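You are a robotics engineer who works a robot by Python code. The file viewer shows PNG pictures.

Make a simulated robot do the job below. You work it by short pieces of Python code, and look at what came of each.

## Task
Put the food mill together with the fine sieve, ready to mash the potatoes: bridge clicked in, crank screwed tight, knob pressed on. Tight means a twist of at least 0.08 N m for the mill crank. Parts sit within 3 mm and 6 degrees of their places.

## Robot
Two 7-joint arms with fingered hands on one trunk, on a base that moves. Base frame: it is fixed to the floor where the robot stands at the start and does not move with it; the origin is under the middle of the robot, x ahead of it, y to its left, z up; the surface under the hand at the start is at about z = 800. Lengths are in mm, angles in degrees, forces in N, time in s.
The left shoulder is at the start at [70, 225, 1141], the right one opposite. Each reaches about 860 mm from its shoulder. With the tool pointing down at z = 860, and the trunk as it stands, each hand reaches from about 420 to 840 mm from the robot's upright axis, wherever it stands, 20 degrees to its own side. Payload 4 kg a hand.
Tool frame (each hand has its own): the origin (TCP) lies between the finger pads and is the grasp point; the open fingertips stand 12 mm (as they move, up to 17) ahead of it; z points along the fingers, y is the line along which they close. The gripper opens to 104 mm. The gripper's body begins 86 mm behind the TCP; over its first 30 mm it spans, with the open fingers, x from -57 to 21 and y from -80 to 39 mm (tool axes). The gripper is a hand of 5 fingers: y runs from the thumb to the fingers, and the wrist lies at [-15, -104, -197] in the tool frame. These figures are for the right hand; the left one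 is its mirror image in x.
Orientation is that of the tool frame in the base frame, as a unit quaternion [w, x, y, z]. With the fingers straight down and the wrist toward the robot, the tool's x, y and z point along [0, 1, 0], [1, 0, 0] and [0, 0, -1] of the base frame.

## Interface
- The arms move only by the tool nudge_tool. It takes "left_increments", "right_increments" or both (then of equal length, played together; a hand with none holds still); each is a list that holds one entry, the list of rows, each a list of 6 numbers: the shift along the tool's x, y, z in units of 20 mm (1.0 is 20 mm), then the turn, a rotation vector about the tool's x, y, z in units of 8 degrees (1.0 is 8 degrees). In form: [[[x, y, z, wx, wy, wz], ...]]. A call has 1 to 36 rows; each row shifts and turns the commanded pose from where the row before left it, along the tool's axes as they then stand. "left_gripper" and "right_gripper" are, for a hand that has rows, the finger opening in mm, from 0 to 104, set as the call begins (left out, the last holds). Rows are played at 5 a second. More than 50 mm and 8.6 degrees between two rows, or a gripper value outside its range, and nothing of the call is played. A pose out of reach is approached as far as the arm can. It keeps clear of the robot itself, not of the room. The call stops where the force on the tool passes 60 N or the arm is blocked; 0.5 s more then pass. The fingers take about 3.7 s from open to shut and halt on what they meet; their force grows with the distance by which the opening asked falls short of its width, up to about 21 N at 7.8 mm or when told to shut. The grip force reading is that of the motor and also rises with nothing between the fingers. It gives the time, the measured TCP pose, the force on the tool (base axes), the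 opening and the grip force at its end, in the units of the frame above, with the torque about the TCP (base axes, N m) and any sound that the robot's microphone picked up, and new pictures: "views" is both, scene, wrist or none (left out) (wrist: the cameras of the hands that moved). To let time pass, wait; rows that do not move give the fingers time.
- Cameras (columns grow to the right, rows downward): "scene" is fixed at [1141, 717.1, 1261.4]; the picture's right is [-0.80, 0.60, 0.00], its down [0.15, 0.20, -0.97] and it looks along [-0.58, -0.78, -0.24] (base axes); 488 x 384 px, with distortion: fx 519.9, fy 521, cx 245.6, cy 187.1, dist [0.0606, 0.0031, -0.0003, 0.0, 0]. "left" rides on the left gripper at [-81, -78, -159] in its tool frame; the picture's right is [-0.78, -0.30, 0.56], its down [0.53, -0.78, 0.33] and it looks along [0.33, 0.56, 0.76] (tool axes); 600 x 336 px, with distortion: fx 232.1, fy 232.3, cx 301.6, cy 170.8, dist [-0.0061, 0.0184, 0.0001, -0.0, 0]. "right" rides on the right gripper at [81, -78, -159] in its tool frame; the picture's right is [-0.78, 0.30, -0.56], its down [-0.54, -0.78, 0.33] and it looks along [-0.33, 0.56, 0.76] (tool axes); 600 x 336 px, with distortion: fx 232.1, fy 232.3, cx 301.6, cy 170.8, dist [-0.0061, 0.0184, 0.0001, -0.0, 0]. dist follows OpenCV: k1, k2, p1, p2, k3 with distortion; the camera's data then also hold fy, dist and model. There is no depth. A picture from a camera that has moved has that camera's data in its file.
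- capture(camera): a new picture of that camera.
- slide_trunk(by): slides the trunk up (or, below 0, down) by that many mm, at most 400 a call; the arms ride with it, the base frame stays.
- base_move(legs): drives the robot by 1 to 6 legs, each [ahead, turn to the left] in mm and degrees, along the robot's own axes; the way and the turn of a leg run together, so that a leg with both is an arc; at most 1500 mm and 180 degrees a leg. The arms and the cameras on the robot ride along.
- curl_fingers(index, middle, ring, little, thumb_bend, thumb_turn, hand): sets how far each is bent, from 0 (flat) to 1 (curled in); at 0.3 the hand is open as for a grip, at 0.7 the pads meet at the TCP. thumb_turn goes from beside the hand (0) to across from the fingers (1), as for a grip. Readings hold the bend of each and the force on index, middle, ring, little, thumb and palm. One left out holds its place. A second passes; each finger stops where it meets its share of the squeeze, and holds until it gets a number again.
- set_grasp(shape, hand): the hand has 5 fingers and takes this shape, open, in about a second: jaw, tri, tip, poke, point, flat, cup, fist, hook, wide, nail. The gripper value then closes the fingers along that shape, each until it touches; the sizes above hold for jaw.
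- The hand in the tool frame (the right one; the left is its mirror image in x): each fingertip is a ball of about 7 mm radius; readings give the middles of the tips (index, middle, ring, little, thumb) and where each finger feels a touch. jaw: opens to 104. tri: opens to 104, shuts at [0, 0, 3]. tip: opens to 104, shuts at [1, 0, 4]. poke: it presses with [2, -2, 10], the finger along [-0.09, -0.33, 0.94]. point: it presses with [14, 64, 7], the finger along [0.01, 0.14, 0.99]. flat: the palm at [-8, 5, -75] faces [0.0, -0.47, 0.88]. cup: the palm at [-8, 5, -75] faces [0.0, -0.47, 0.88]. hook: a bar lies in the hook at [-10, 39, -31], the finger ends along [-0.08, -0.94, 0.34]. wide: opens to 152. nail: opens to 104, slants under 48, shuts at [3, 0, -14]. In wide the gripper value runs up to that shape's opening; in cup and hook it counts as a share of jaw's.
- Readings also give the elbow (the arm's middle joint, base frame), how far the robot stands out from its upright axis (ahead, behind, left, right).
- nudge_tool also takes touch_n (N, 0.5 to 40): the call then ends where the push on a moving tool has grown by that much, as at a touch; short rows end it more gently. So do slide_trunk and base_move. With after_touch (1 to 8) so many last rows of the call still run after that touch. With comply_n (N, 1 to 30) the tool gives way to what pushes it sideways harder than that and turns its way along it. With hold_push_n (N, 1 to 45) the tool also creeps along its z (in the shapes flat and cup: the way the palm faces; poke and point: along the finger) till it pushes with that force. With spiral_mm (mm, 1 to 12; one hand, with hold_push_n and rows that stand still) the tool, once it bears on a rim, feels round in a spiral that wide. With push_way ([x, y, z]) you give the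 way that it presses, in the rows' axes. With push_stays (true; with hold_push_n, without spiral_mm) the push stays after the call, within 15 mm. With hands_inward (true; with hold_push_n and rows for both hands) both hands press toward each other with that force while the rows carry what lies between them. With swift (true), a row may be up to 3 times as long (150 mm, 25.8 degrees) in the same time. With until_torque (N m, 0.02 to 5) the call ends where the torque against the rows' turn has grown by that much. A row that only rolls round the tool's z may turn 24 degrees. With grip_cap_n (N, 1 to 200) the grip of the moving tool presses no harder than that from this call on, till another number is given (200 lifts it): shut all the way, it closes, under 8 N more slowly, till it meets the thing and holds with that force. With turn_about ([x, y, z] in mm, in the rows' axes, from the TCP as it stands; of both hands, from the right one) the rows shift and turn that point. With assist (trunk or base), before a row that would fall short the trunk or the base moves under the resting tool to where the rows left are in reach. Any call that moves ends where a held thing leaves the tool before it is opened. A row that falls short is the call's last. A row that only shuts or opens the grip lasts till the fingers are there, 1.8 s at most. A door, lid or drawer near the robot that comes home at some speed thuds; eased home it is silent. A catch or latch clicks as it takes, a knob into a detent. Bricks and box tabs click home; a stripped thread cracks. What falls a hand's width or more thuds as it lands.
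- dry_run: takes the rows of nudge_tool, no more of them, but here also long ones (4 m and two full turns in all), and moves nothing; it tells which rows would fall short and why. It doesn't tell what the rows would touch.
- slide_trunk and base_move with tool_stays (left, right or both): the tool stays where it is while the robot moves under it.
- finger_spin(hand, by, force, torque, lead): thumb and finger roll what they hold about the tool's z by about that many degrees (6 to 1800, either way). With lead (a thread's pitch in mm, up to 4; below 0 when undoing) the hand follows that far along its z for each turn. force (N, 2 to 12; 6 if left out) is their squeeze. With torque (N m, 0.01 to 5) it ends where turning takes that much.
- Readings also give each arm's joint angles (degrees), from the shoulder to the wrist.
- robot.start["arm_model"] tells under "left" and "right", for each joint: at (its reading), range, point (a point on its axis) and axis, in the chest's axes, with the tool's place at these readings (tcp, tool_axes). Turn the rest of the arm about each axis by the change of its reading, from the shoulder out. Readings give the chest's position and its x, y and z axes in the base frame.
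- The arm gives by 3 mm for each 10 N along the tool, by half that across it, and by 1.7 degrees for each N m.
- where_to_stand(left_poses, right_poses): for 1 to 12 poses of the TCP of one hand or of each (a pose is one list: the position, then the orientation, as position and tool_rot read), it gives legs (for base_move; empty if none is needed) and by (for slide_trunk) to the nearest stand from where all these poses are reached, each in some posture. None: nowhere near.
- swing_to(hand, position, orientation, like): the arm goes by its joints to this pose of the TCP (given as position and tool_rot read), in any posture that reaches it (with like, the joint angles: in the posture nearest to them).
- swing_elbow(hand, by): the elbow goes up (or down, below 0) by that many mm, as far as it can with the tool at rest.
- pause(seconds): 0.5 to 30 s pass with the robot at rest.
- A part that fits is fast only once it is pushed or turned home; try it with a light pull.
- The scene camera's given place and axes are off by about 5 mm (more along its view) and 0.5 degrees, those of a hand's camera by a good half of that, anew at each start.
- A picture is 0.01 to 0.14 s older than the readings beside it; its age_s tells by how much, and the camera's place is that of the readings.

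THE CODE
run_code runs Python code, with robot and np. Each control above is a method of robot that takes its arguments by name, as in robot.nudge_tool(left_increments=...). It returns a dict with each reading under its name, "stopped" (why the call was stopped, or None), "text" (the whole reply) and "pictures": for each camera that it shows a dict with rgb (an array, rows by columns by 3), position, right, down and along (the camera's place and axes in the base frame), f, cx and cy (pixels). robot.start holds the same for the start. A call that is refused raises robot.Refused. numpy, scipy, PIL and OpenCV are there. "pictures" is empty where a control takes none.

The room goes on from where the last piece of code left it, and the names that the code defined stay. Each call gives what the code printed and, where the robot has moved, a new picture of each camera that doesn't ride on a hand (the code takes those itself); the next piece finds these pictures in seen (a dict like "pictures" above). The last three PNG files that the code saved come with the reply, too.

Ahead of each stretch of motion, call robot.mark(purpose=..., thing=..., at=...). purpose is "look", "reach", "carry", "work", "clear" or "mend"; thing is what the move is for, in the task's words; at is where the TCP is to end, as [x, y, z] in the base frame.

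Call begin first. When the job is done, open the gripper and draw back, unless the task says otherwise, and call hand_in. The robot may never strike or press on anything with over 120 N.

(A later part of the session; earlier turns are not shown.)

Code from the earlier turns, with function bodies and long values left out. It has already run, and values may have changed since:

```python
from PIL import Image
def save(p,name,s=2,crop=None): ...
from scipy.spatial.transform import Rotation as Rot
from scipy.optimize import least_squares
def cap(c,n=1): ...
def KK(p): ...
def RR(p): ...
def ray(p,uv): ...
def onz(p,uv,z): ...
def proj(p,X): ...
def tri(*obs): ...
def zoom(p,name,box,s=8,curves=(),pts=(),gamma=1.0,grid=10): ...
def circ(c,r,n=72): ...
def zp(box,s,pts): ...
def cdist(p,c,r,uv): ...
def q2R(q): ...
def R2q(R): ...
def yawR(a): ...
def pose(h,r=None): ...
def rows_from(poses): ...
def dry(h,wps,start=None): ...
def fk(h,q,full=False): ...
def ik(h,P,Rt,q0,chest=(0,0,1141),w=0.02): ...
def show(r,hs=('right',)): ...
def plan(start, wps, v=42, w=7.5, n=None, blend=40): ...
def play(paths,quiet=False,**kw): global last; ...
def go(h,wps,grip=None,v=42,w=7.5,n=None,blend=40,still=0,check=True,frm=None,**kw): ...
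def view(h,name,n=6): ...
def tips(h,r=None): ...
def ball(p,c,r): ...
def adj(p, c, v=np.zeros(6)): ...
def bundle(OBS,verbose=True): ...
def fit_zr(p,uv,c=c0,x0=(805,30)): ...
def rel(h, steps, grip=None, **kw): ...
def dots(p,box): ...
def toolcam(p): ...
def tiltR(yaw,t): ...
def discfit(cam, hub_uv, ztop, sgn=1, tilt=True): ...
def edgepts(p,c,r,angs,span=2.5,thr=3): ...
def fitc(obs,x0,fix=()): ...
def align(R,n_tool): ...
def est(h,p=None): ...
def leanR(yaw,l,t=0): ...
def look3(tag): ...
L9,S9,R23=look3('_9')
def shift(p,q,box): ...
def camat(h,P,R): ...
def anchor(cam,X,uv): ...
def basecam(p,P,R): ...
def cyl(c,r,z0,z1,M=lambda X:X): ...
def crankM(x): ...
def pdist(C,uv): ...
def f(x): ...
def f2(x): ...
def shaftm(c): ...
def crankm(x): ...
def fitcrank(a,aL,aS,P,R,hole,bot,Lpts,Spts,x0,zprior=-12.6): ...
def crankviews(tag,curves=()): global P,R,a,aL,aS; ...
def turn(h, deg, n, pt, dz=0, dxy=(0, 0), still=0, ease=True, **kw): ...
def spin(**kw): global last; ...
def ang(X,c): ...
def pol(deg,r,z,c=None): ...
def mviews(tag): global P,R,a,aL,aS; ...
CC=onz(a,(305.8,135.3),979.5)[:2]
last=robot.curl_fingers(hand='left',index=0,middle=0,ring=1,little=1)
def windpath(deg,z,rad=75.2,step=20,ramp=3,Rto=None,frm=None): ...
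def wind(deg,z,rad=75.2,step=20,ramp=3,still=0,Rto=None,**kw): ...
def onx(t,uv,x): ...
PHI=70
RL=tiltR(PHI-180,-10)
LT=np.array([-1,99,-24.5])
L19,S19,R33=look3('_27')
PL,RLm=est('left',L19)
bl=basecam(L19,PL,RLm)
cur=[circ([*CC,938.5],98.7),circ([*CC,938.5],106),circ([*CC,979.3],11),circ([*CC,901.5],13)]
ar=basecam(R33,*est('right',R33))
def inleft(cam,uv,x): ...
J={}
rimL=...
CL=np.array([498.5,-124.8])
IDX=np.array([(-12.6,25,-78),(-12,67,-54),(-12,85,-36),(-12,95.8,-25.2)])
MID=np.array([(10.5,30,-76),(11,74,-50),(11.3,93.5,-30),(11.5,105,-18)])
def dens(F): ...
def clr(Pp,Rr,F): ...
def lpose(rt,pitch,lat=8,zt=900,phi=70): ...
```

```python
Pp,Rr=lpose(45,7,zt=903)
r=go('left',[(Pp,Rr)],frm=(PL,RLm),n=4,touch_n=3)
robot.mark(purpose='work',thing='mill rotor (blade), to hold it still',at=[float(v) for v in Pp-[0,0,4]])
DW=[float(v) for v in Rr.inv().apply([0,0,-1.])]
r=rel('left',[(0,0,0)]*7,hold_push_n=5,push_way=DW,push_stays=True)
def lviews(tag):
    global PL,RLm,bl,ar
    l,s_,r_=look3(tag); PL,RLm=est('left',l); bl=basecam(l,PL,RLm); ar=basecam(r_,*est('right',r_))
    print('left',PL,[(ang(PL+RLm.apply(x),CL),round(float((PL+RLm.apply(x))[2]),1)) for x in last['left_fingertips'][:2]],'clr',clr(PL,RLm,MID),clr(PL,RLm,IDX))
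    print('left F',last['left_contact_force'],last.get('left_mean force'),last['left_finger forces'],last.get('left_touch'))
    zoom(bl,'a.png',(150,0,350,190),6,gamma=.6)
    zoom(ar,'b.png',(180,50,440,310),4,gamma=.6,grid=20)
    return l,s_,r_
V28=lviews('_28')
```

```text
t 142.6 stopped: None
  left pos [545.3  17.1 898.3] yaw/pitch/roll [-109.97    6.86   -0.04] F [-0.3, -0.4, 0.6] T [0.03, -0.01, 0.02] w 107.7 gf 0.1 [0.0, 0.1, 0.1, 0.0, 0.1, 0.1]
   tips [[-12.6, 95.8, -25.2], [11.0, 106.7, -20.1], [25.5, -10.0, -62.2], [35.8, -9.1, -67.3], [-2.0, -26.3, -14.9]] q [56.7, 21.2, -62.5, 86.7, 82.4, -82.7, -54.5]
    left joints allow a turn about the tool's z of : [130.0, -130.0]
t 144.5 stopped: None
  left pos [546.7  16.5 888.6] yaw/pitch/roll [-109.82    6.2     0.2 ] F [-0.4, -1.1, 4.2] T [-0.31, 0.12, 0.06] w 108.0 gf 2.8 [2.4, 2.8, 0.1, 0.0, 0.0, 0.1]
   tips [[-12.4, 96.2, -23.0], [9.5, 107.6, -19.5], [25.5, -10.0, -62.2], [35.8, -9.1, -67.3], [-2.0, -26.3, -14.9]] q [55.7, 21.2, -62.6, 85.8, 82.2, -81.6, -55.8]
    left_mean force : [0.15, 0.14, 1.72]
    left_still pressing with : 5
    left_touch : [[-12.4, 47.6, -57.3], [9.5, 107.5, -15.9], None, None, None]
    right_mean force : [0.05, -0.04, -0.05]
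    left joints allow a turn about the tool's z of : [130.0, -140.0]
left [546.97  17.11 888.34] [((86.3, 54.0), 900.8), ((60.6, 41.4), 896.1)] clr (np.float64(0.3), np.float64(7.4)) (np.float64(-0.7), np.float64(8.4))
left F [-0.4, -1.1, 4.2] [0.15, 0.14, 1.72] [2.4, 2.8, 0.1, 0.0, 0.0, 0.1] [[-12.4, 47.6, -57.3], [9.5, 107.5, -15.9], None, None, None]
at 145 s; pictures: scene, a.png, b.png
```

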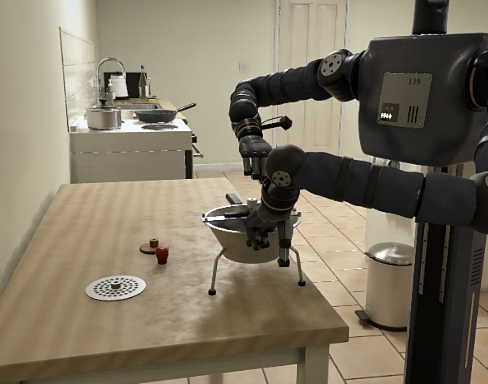

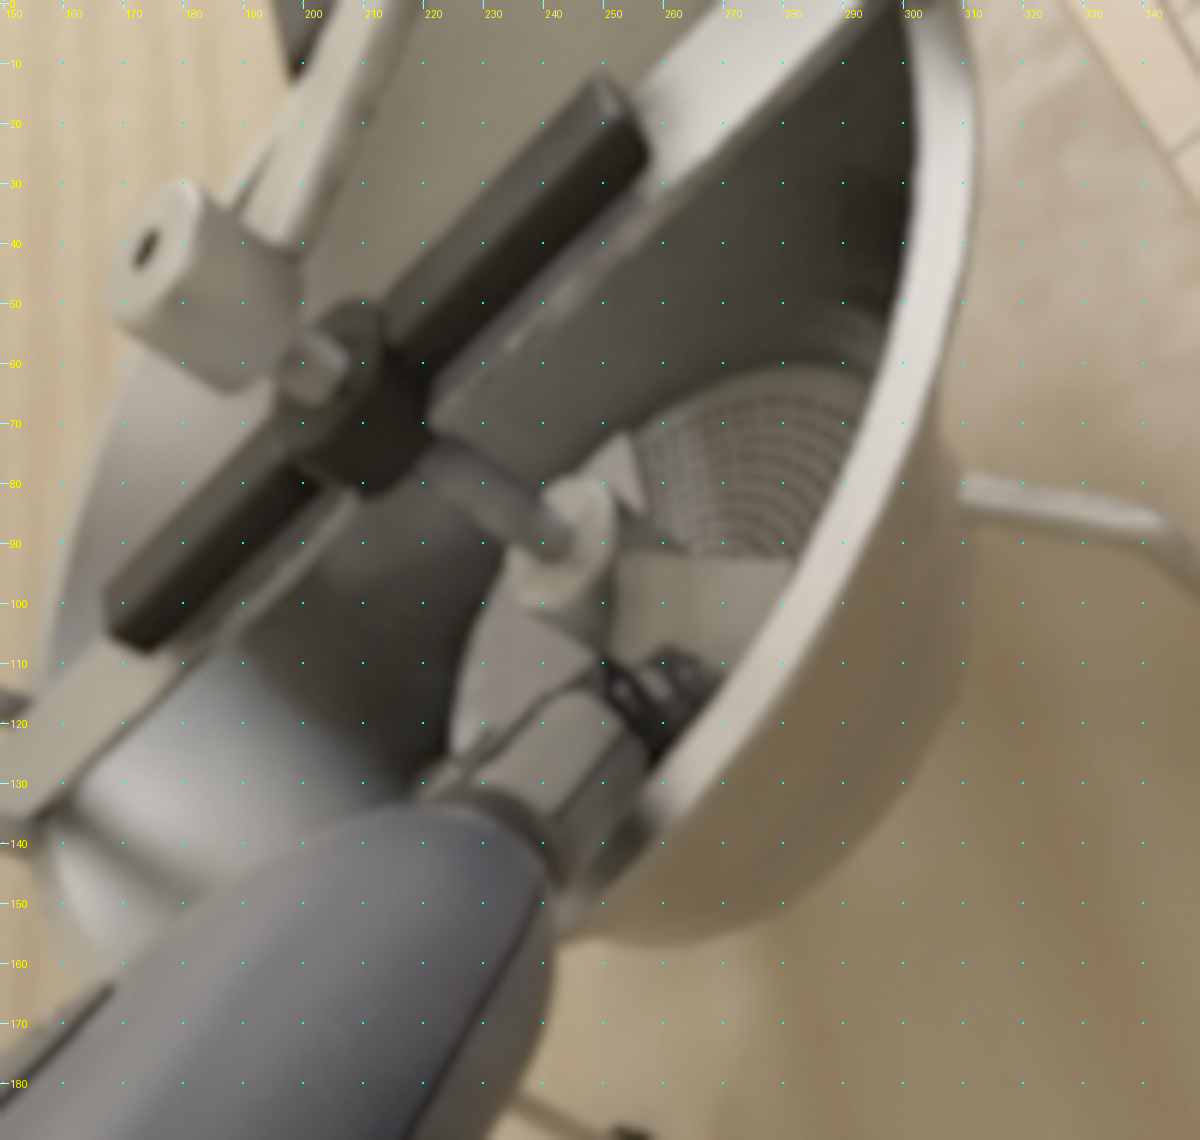

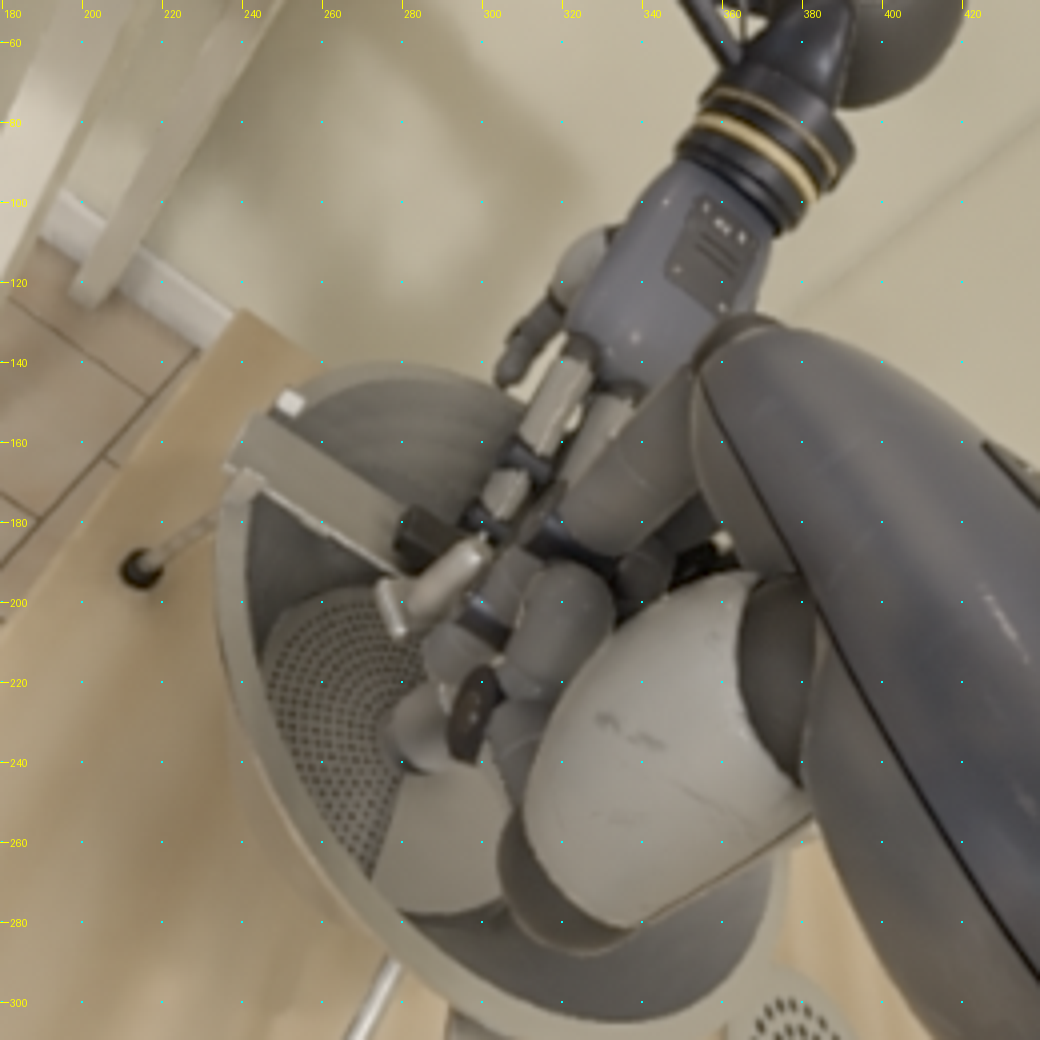

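```python
print(robot.dry_run(right_increments=[rows_from(windpath(-360,976,rad=75.5))])['text'])
robot.mark(purpose='work',thing='crank',at=[float(v) for v in pol(125,76,978)])
r=wind(-80,975,rad=75.5,step=3.7,ramp=1,touch_n=1.2)
V29=lviews('_29')
print('hub',shift(V28[0],V29[0],(165,28,190,58)),'bridge',shift(V28[0],V29[0],(160,85,195,115)),'blade',shift(V28[0],V29[0],(243,68,275,98)))
```

```text
every row is in reach
right fingertips at the last pose, as now bent (base frame): [[427.0, -155.0, 975.0], [429.0, -176.0, 1021.0], [443.0, -188.0, 1028.0], [453.0, -195.0, 1034.0], [417.0, -169.0, 1016.0]]
t 149.4 stopped: None
  right pos [455.9 -64.6 975.4] yaw/pitch/roll [ 68.04 -16.85  -0.48] F [0.5, -0.1, -0.3] T [0.01, -0.03, -0.01] w 0.2 gf 0.0 [0.2, 0.0, 0.0, 0.1, 0.0, 0.0]
   tips [[2.0, 0.7, 2.8], [-7.8, -4.1, -46.9], [-24.4, -7.8, -54.3], [-36.8, -8.3, -61.5], [5.4, -3.5, -41.1]] q [40.1, 55.4, -54.1, 132.6, 67.0, -47.5, -2.5]
    left_still pressing with : 5
    left_touch : [[-12.0, 47.8, -60.4], [9.1, 111.5, -19.0], None, None, None]
    right joints allow a turn about the tool's z of : [40.0, -200.0]
finger (124.5, 75.4) 973.3807384741533
left [547.48  16.87 885.74] [((88.2, 45.9), 906.9), ((58.0, 38.7), 896.0)] clr (np.float64(-1.9), np.float64(9.5)) (np.float64(-2.8), np.float64(10.4))
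left F [0.0, 0.7, 4.0] None [0.7, 3.3, 0.0, 0.0, 0.0, 0.0] [[-12.0, 47.8, -60.4], [9.1, 111.5, -19.0], None, None, None]
hub (0.962, array([-3.92, -2.11], dtype=float32)) bridge (0.97, array([-3.65, -1.55], dtype=float32)) blade (0.714, array([-2.38, -2.39], dtype=float32))
at 149 s; pictures: scene, a.png, b.png
```

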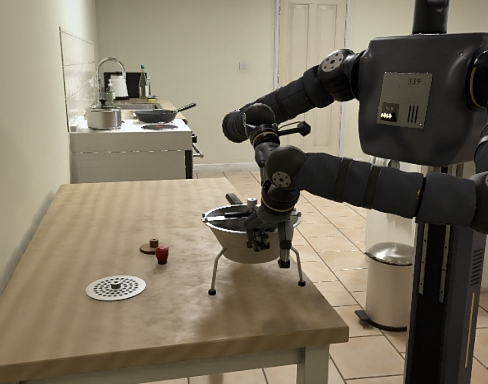

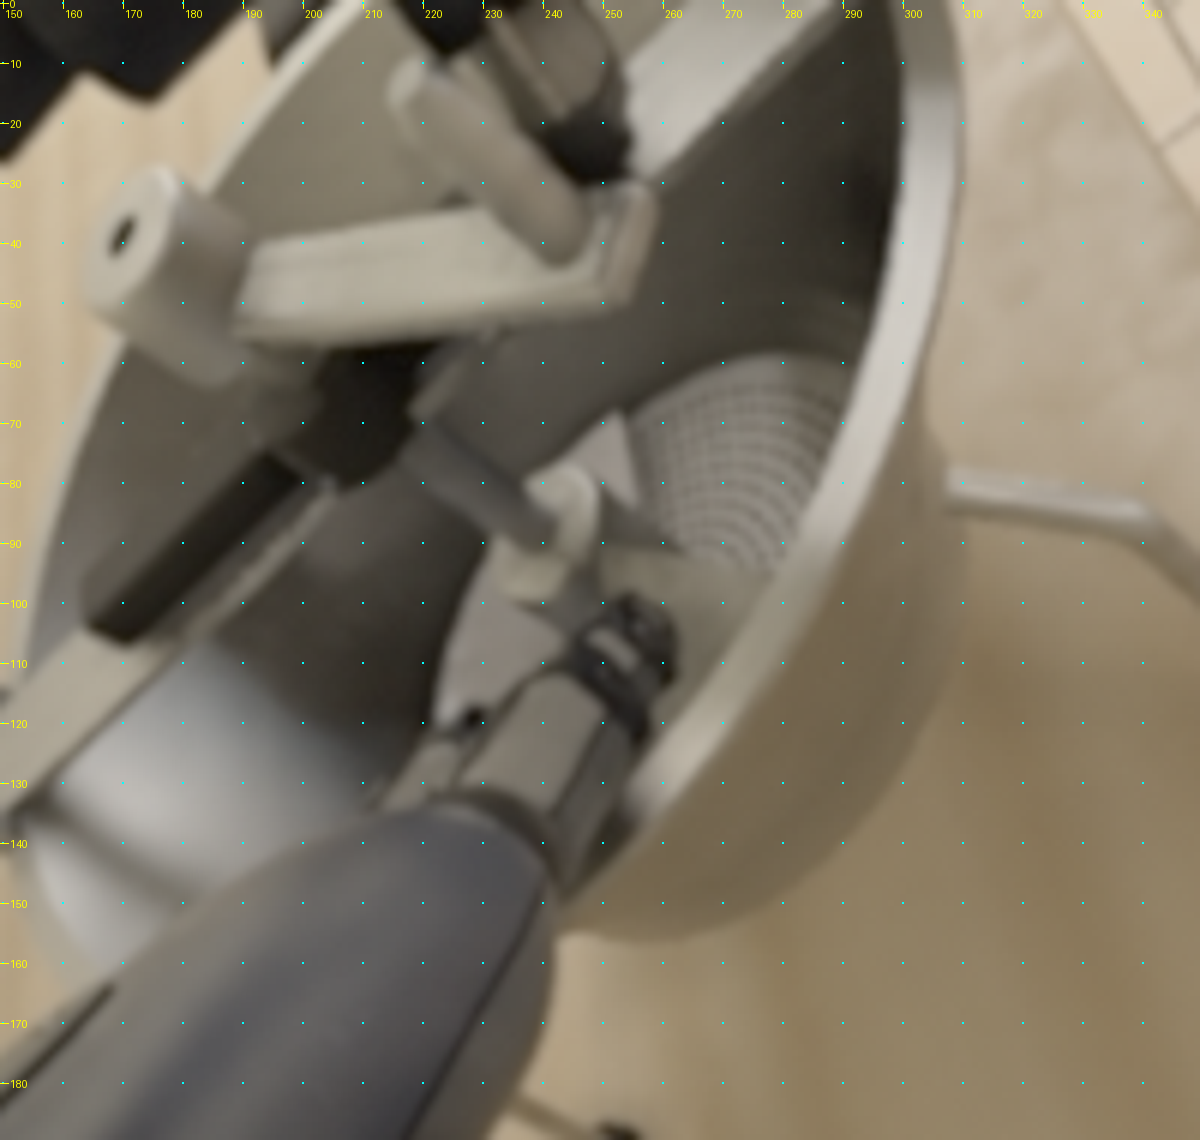

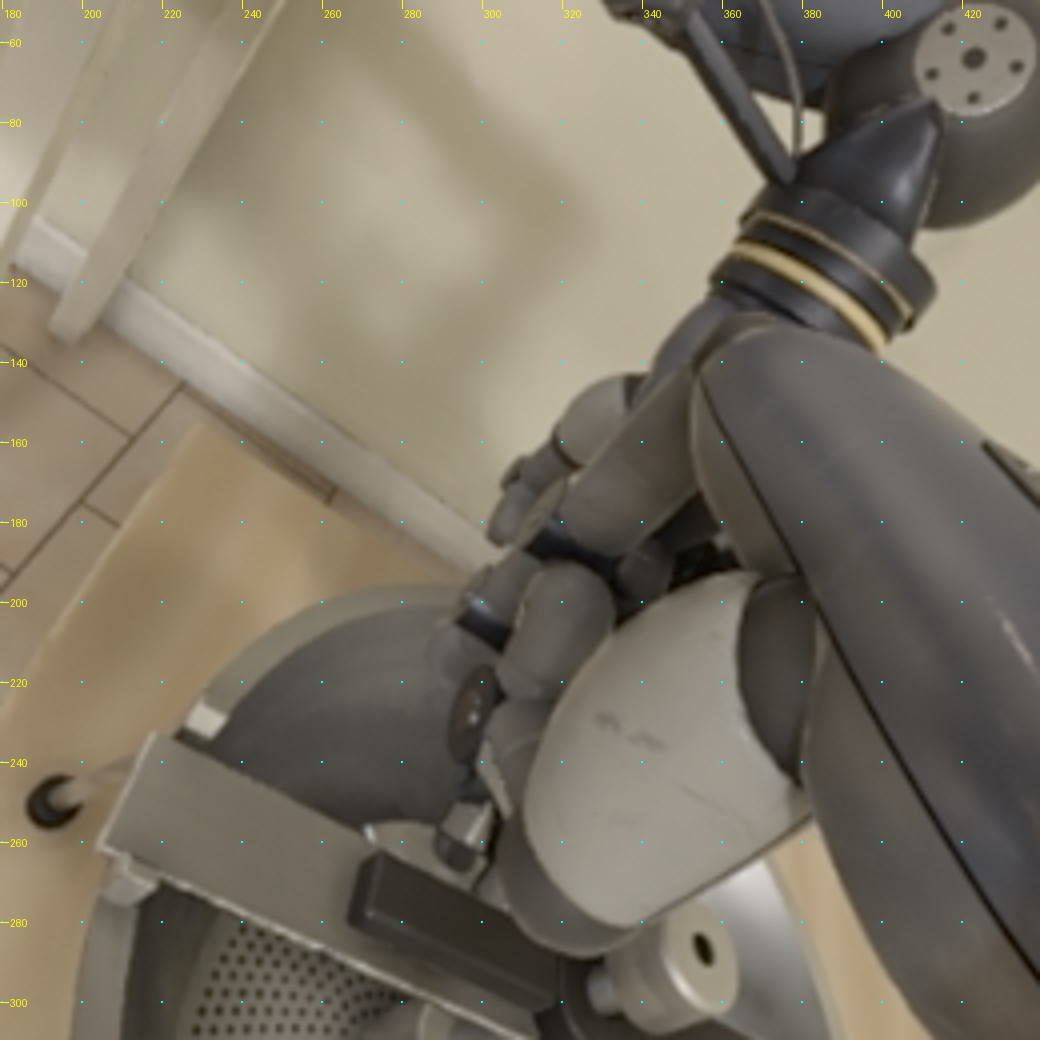

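```python
print(last['left_fingertips'],last['left_bend'])
r=wind(-360,974.5,rad=76,step=18)
V30=lviews('_30'); print(last['left_fingertips'])
def cmp(Va,Vb):
    for nm,box in (('hub',(160,25,187,56)),('bridge',(157,82,192,113)),('bridge2',(255,0,310,30)),('rotor hub',(228,72,250,98)),('blade',(246,64,262,88))):
        try: print(nm,shift(Va[0],Vb[0],box),end='; ')
        except Exception as e: print(nm,'-',end='; ')
    print()
cmp(V29,V30)
```

```text
[[-11.9, 103.1, -33.4], [10.4, 110.1, -23.2], [25.5, -10.0, -62.2], [35.8, -9.1, -67.3], [-2.0, -26.3, -14.9]] [0.0, 0.0, 1.0, 1.0, 0.46, 1.0]
t 154.3 stopped: None
  right pos [454.8 -63.7 978.3] yaw/pitch/roll [ 68.12 -16.81  -0.27] F [-0.1, 0.4, 0.0] T [0.02, 0.0, -0.01] w 0.2 gf 0.1 [0.3, 0.0, 0.0, 0.0, 0.0, 0.0]
   tips [[1.8, -0.8, 3.2], [-7.8, -4.1, -46.9], [-24.4, -7.8, -54.3], [-36.8, -8.3, -61.5], [5.4, -3.5, -41.1]] q [38.9, 54.5, -51.7, 132.8, 67.6, -49.4, -2.9]
    left_still pressing with : 5
    left_touch : [None, [8.5, 109.0, -17.4], None, None, None]
    right joints allow a turn about the tool's z of : [40.0, -200.0]
finger (125.0, 76.5) 976.2971970938456
left [547.42  17.21 887.92] [((95.2, 49.3), 911.4), ((59.0, 41.5), 898.1)] clr (np.float64(-0.2), np.float64(7.9)) (np.float64(-1.1), np.float64(8.7))
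left F [1.2, 0.2, 3.2] None [0.0, 3.8, 0.1, 0.1, 0.1, 0.0] [None, [8.5, 109.0, -17.4], None, None, None]
[[-19.0, 102.4, -34.6], [9.8, 107.8, -21.7], [25.5, -10.0, -62.2], [35.8, -9.1, -67.3], [-2.0, -26.3, -14.9]]
hub (0.978, array([4.22, 2.31], dtype=float32)); bridge (0.996, array([3.08, 0.56], dtype=float32)); bridge2 (0.989, array([2.37, 0.81], dtype=float32)); rotor hub (0.95, array([2.33, 0.32], dtype=float32)); blade (0.99, array([2.15, 0.55], dtype=float32));
at 154 s; pictures: scene, a.png, b.png
```

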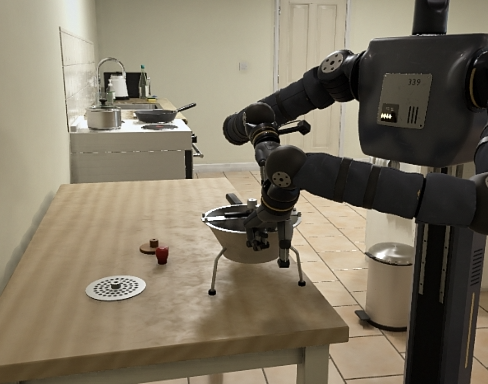

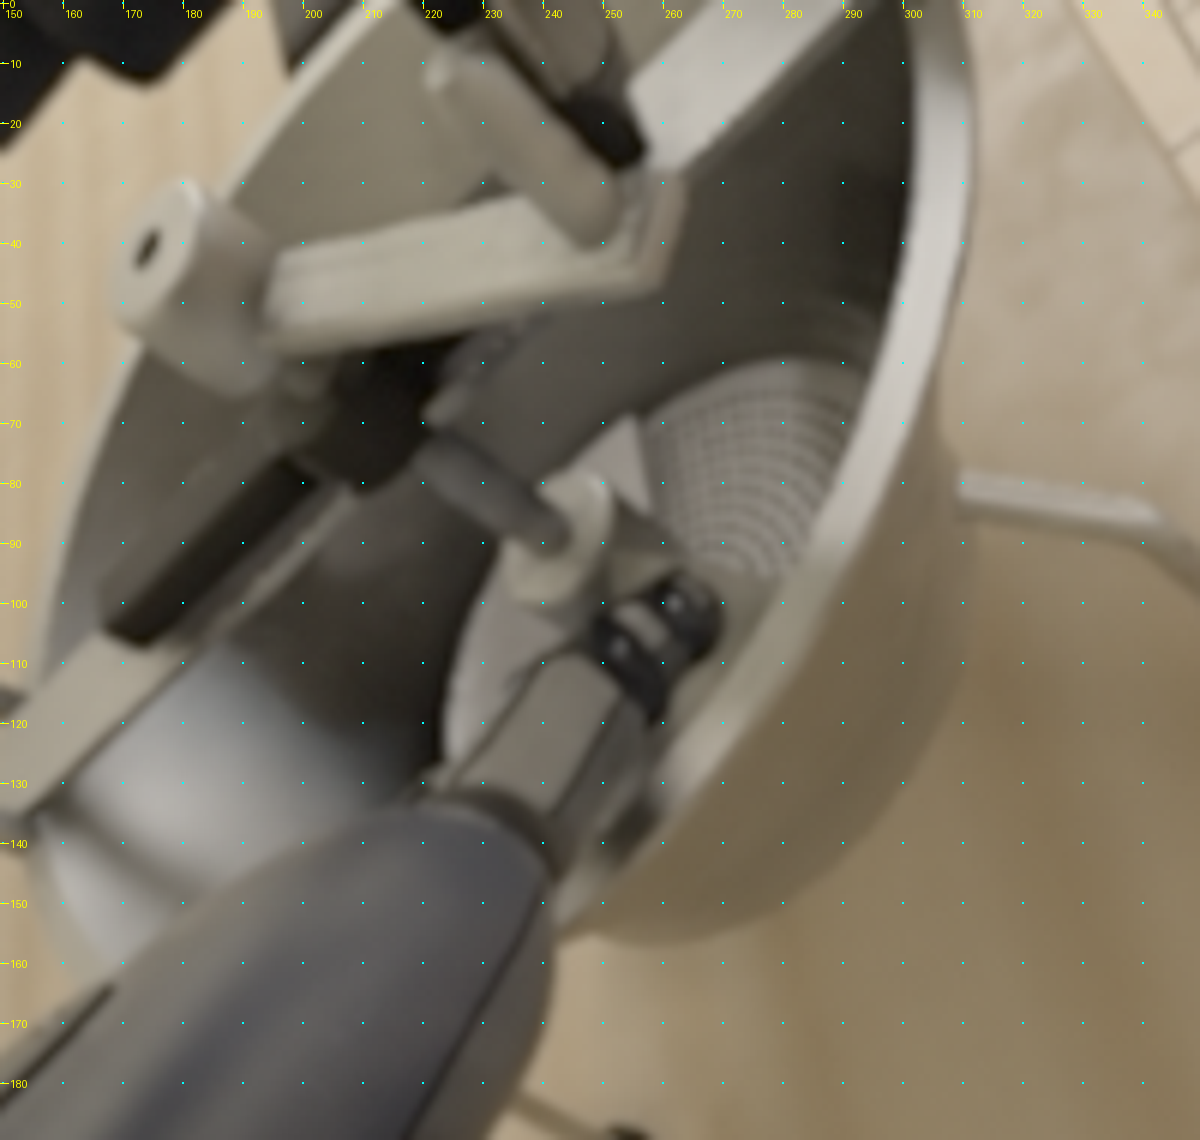

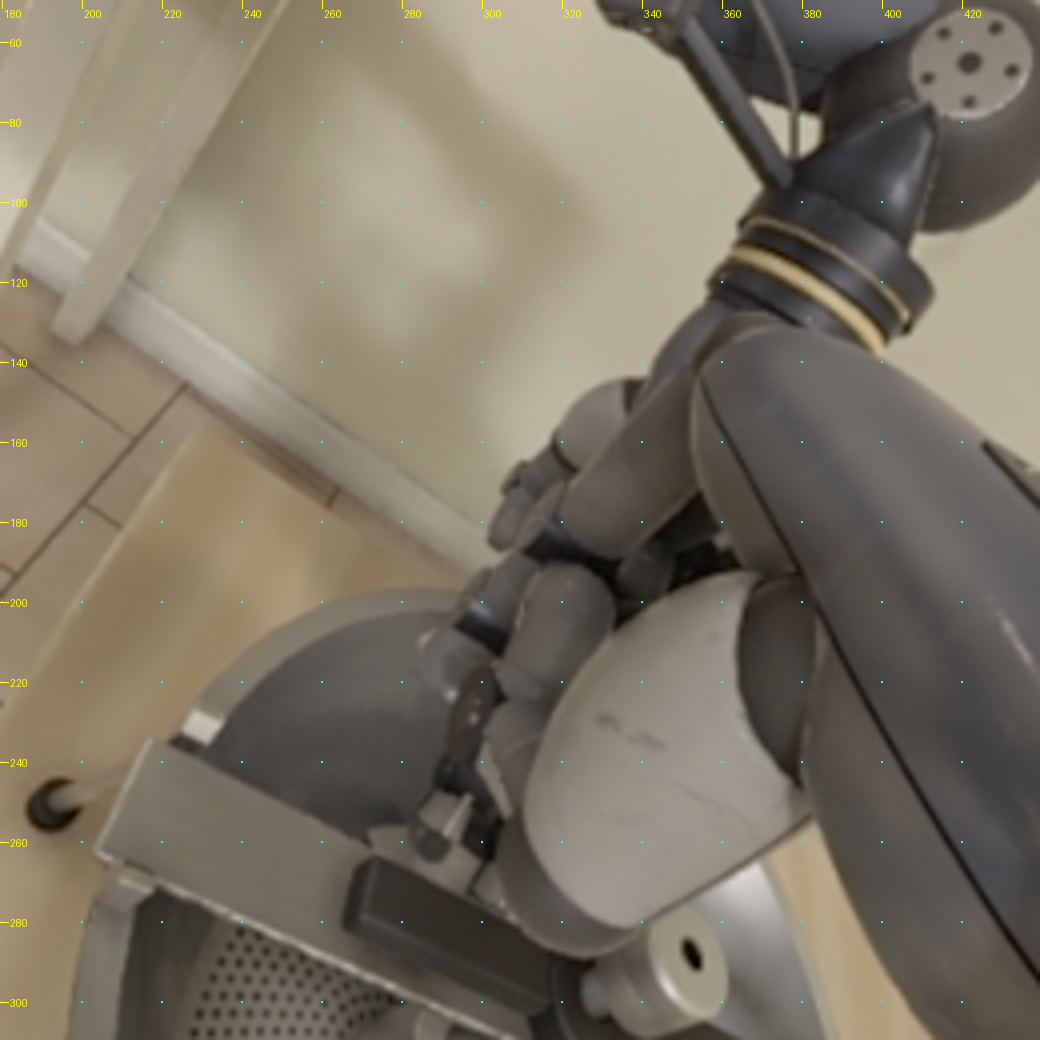

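```python
t9=toolcam(L9); R9l=L9['tcp'][1]; c9=basecam(L9,np.zeros(3),R9l); b=(262,185)
zb=18.5
base=fitc([(c9,zp(b,22,[(758,520),(745,620),(705,668),(715,420),(740,460)]))],[0,0,zb,5],fix=(2,3))[0]; print(base)
print('shoulder/thread base',fit_zr(c9,zp(b,22,[(555,480),(545,545),(500,590),(535,410)]),base[:2],(zb+8,3)))
print('thread top',least_squares(lambda z:cdist(c9,[*base[:2],z[0]],3,zp(b,22,[(322,380),(318,420),(300,470)])),[zb+18],diff_step=1e-3).x-zb)
def hubgap(V,hole,btm):
    c=basecam(V[0],*est('left',V[0]))
    B=fitc([(c,btm)],[*CL,938.7,13],fix=(2,3))[0]
    z=least_squares(lambda z:proj(c,[*B[:2],z[0]])[0]-hole,[979.]); return B,z.x,z.fun,c
B,z,e,c=hubgap(V28,(174,41),zp((150,0),6,[(432,400),(425,440),(400,485),(365,499)])); print(B,z,e)
im=Image.new('RGB',(1700,800))
im.paste(zoom(c,None,(160,20,245,100),10,gamma=.6,curves=cyl(B,13,938.7,950.7)+cyl(B,5,950.7,959)+cyl(B,11,z[0]-15,z[0]-1)),(0,0))
B,z,e,c=hubgap(V30,(174.3,41),zp((150,0),6,[(426,395),(419,435),(396,480),(362,494)])); print(B,z,e)
im.paste(zoom(c,None,(160,20,245,100),10,gamma=.6,curves=cyl(B,13,938.7,950.7)+cyl(B,5,950.7,959)+cyl(B,11,z[0]-15,z[0]-1)),(850,0)); im.save('a.png')
```

```text
[-1.26  2.02 18.5   5.  ]
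shoulder/thread base (array([27.92,  3.26]), array([-0.41,  0.15,  0.39, -0.14]))
thread top [15.43]
[ 500.19 -127.86  938.7    13.  ] [978.] [-0.59  0.81]
[ 502.3 -130.8  938.7   13. ] [976.79] [-1.34  1.86]
at 154 s; pictures: a.png
```

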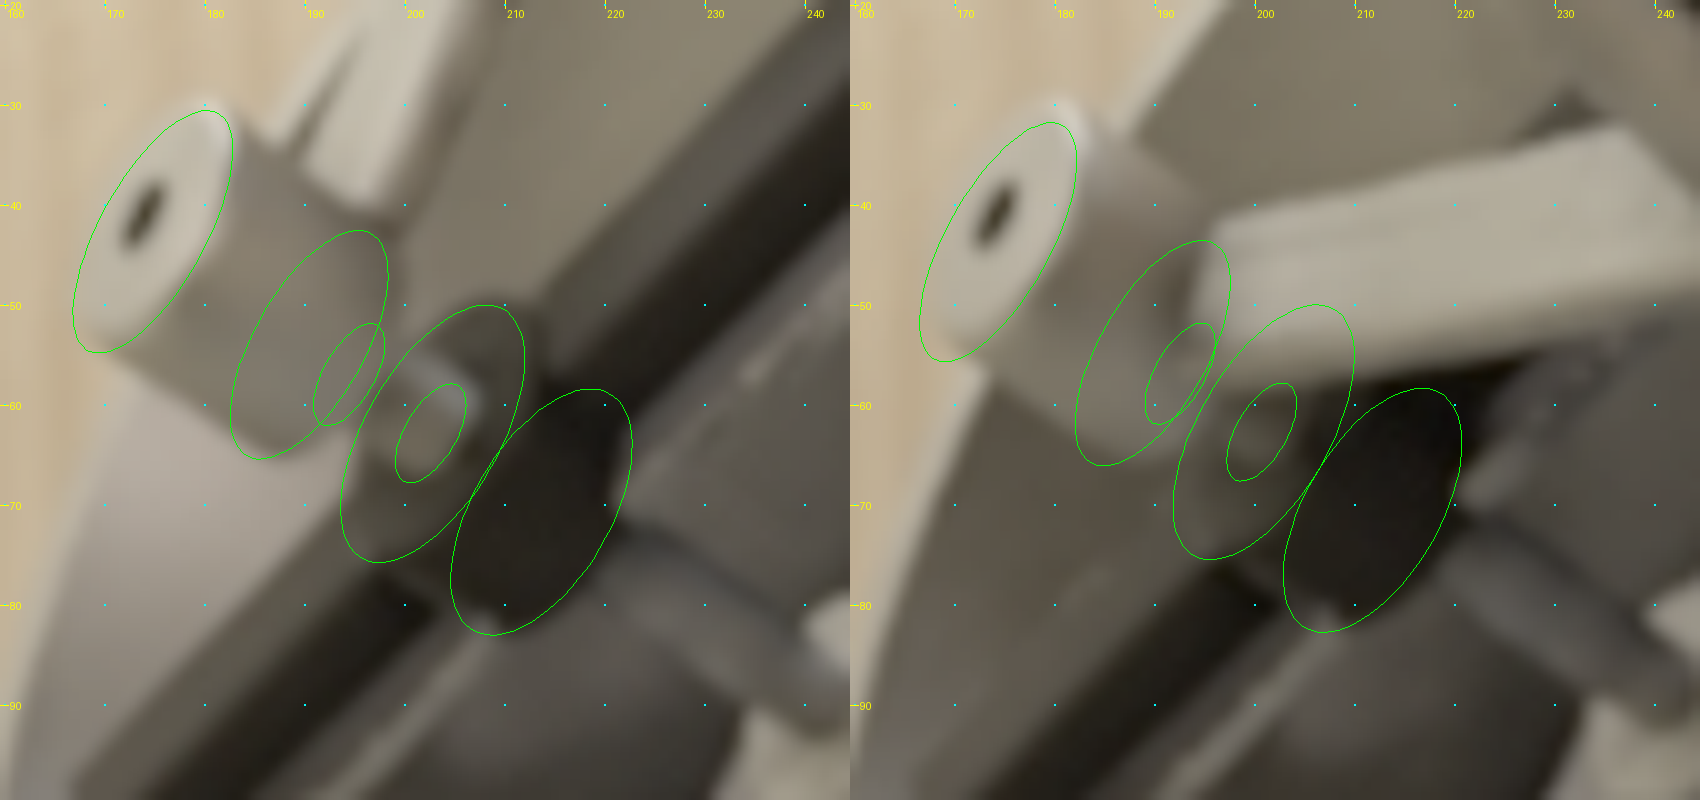

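```python
Vp=V30
for i in range(2):
    r=wind(-360,974,rad=75.5,step=10,ramp=1,touch_n=1.1)
    print('left',last['left_contact_force'],last['left_finger forces'],last['left_position'])
    if r['stopped'] or last['left_finger forces'][1]<1.5: break
    Vn=lviews('_31%d'%i); cmp(Vp,Vn)
    s_=shift(Vp[0],Vn[0],(246,64,262,88))
    Vp=Vn
    if s_[0]<.9: break
V31=lviews('_31'); print(last['left_fingertips'])
```

```text
t 174.2 stopped: None
  right pos [455.5 -63.1 974.2] yaw/pitch/roll [ 68.14 -16.94  -0.36] F [-0.6, -0.8, 0.1] T [-0.01, -0.01, -0.01] w 0.2 gf 0.0 [0.3, 0.0, 0.0, 0.0, 0.1, 0.0]
   tips [[1.4, 0.0, 3.1], [-7.8, -4.1, -46.9], [-24.4, -7.8, -54.3], [-36.8, -8.3, -61.5], [5.4, -3.5, -41.1]] q [35.9, 53.1, -48.8, 132.3, 67.2, -50.8, -4.4]
    left_still pressing with : 5
    left_touch : [[-10.8, 47.0, -57.0], [13.1, 106.5, -14.7], None, None, None]
    right joints allow a turn about the tool's z of : [50.0, -200.0]
finger (124.0, 76.6) 972.803000754089
left [-1.0, -0.3, 5.2] [0.3, 4.3, 0.0, 0.0, 0.0, 0.0] [546.2, 15.5, 887.6]
left [546.73  16.11 887.8 ] [((83.4, 51.5), 903.4), ((55.0, 42.7), 895.5)] clr (np.float64(0.5), np.float64(7.1)) (np.float64(-0.5), np.float64(8.2))
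left F [-1.0, -0.3, 5.2] None [0.3, 4.3, 0.0, 0.0, 0.0, 0.0] [[-10.8, 47.0, -57.0], [13.1, 106.5, -14.7], None, None, None]
hub (0.946, array([2.15, 4.56], dtype=float32)); bridge (0.992, array([1.02, 2.9 ], dtype=float32)); bridge2 (0.969, array([-0.32,  3.09], dtype=float32)); rotor hub (0.993, array([-0.05,  2.87], dtype=float32)); blade (0.966, array([0.63, 2.44], dtype=float32)); 
t 191.0 stopped: stopped in row 31 (right hand): the force on the tool changed by as much as was asked; the commanded pose now lies on the row's line, as far along as the tool got
  right pos [ 422.3 -131.5  976.6] yaw/pitch/roll [ 68.14 -16.94  -0.36] F [0.1, 0.2, -0.3] T [0.0, 0.01, 0.02] w 0.2 gf 0.1 [0.0, 0.0, 0.1, 0.0, 0.0, 0.1]
   tips [[1.4, 0.0, 3.1], [-7.8, -4.1, -46.9], [-24.4, -7.8, -54.3], [-36.8, -8.3, -61.5], [5.4, -3.5, -41.1]] q [24.8, 71.0, -40.4, 137.5, 80.9, -40.6, -16.4]
    left_still pressing with : 5
    left_touch : [[-11.2, 44.5, -59.8], [10.5, 107.8, -16.1], None, None, None]
    right joints allow a turn about the tool's z of : [20.0, -210.0]
    stopped in row 31 (right hand) : the force on the tool changed by as much as was asked; the commanded pose now lies on the row's line, as far along as the tool got
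finger (-177.0, 76.6) 975.003000754089
left [-1.6, -0.6, 4.7] [4.2, 1.1, 0.0, 0.1, 0.0, 0.0] [546.0, 16.8, 885.1]
left [546.38  16.65 885.63] [((84.7, 52.5), 899.8), ((58.7, 39.8), 895.3)] clr (np.float64(-1.4), np.float64(9.1)) (np.float64(-2.6), np.float64(10.3))
left F [-1.6, -0.6, 4.7] None [4.2, 1.1, 0.0, 0.1, 0.0, 0.0] [[-11.2, 44.5, -59.8], [10.5, 107.8, -16.1], None, None, None]
[[-9.6, 96.4, -24.8], [11.6, 108.5, -21.5], [25.5, -10.0, -62.2], [35.8, -9.1, -67.3], [-2.0, -26.3, -14.9]]
at 191 s; pictures: scene, a.png, b.png
```

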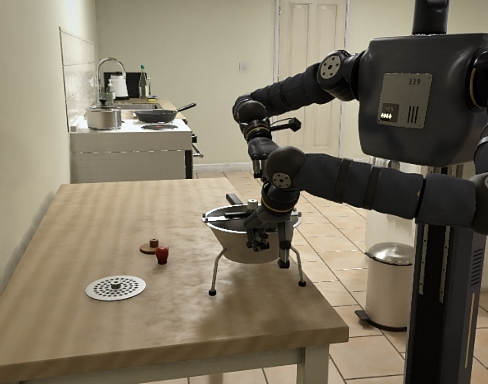

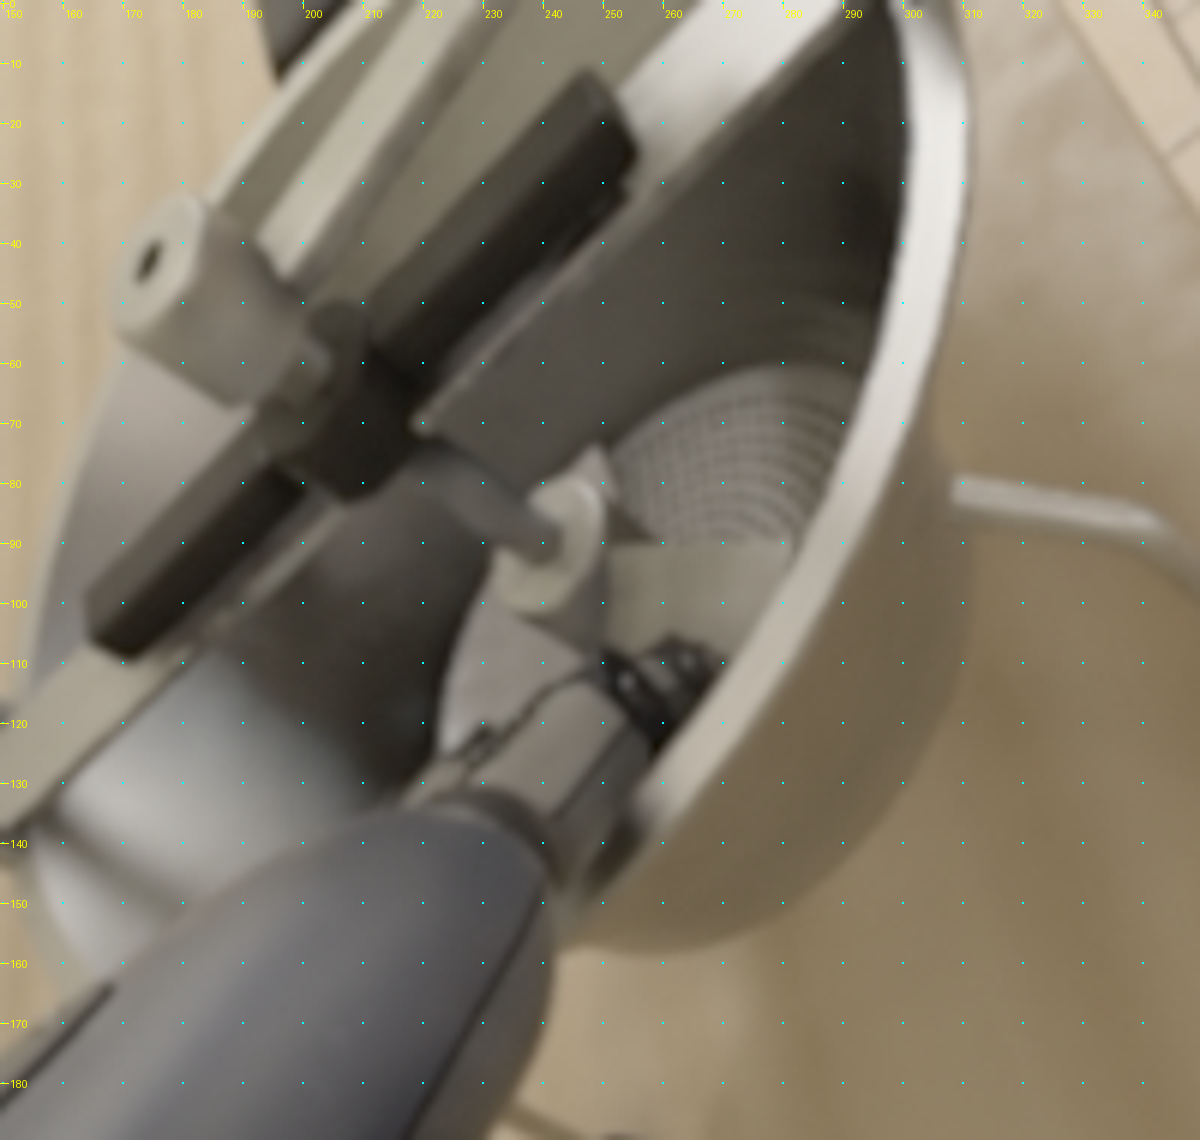

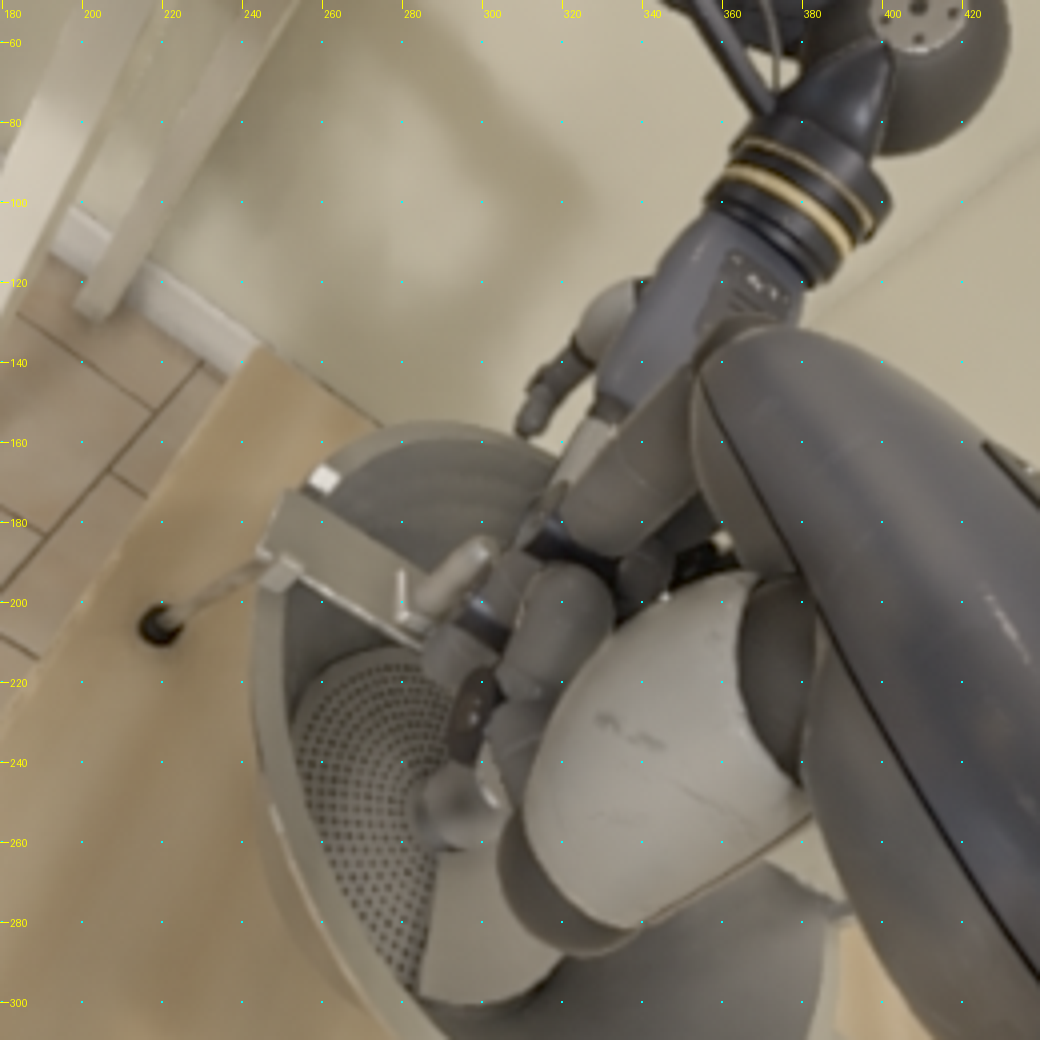

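```python
PL,RLm=est('left'); mt=np.array([11,108,-21]); tipw=PL+RLm.apply(mt)
Rn=RLm*Rot.from_euler('x',4,degrees=True); DW=[float(v) for v in Rn.inv().apply([0,0,-1.])]
print(clr(tipw-Rn.apply(mt),Rn,MID),clr(tipw-Rn.apply(mt),Rn,IDX))
robot.mark(purpose='work',thing='mill rotor (blade), to hold it still',at=[float(v) for v in tipw-Rn.apply(mt)])
r=go('left',[(tipw-Rn.apply(mt),Rn)],frm=(PL,RLm),n=3,still=3,hold_push_n=7,push_way=DW,push_stays=True)
V32=lviews('_32')
robot.mark(purpose='work',thing='crank',at=[float(v) for v in pol(170,76,977)])
r=wind(-5,974,rad=75.5,step=1.7,ramp=1,still=3,touch_n=2.2)
V33=lviews('_33'); cmp(V32,V33)
```

```text
(np.float64(3.6), np.float64(3.8)) (np.float64(2.3), np.float64(5.2))
t 192.7 stopped: None
  left pos [548.1  18.7 888.7] yaw/pitch/roll [-109.97    9.63    0.4 ] F [2.3, 0.9, 4.2] T [-0.38, 0.15, 0.13] w 114.0 gf 1.9 [1.9, 2.7, 0.0, 0.0, 0.0, 0.0]
   tips [[-15.3, 100.7, -30.8], [9.8, 111.7, -25.3], [25.5, -10.0, -62.2], [35.8, -9.1, -67.3], [-2.0, -26.3, -14.9]] q [56.6, 20.6, -63.7, 86.6, 79.5, -82.8, -53.7]
    left_mean force : [-0.38, 0.21, 6.15]
    left_still pressing with : 7
    left_touch : [[-13.3, 45.3, -59.8], [7.8, 111.1, -21.3], None, None, None]
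    right_mean force : [-0.03, -0.04, 0.14]
    left joints allow a turn about the tool's z of : [130.0, -130.0]
left [547.23  17.49 889.28] [((91.7, 49.5), 902.7), ((59.3, 36.7), 895.6)] clr (np.float64(0.2), np.float64(7.3)) (np.float64(-1.0), np.float64(8.5))
left F [2.3, 0.9, 4.2] [-0.38, 0.21, 6.15] [1.9, 2.7, 0.0, 0.0, 0.0, 0.0] [[-13.3, 45.3, -59.8], [7.8, 111.1, -21.3], None, None, None]
t 194.7 stopped: None
  right pos [ 423.6 -124.4  975.4] yaw/pitch/roll [ 68.14 -16.94  -0.36] F [0.3, -0.4, -0.7] T [0.0, 0.04, 0.0] w 0.2 gf 0.2 [0.0, 0.0, 0.0, 0.0, 0.0, 0.1]
   tips [[1.4, 0.0, 3.1], [-7.8, -4.1, -46.9], [-24.4, -7.8, -54.3], [-36.8, -8.3, -61.5], [5.4, -3.5, -41.1]] q [25.4, 69.5, -40.9, 137.7, 78.9, -41.7, -14.6]
    left_mean force : [0.99, -0.91, 7.6]
    left_still pressing with : 7
    left_touch : [[-11.6, 44.5, -60.5], [14.0, 110.3, -17.6], None, None, None]
    right_mean force : [-0.06, -0.23, 0.13]
    right joints allow a turn about the tool's z of : [20.0, -210.0]
finger (178.3, 75.4) 973.753000754089
left [547.53  18.74 888.43] [((87.3, 52.6), 899.1), ((53.6, 42.0), 892.9)] clr (np.float64(-1.3), np.float64(8.8)) (np.float64(-2.5), np.float64(10.0))
left F [-0.4, -0.3, 4.5] [0.99, -0.91, 7.6] [2.4, 2.1, 0.0, 0.0, 0.0, 0.1] [[-11.6, 44.5, -60.5], [14.0, 110.3, -17.6], None, None, None]
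hub (0.961, array([2.46, 2.51], dtype=float32)); bridge (0.995, array([2.49, 1.05], dtype=float32)); bridge2 (0.991, array([1.16, 3.02], dtype=float32)); rotor hub (0.967, array([1.75, 1.69], dtype=float32)); blade (0.946, array([2.03, 1.86], dtype=float32));
at 195 s; pictures: scene, a.png, b.png
```

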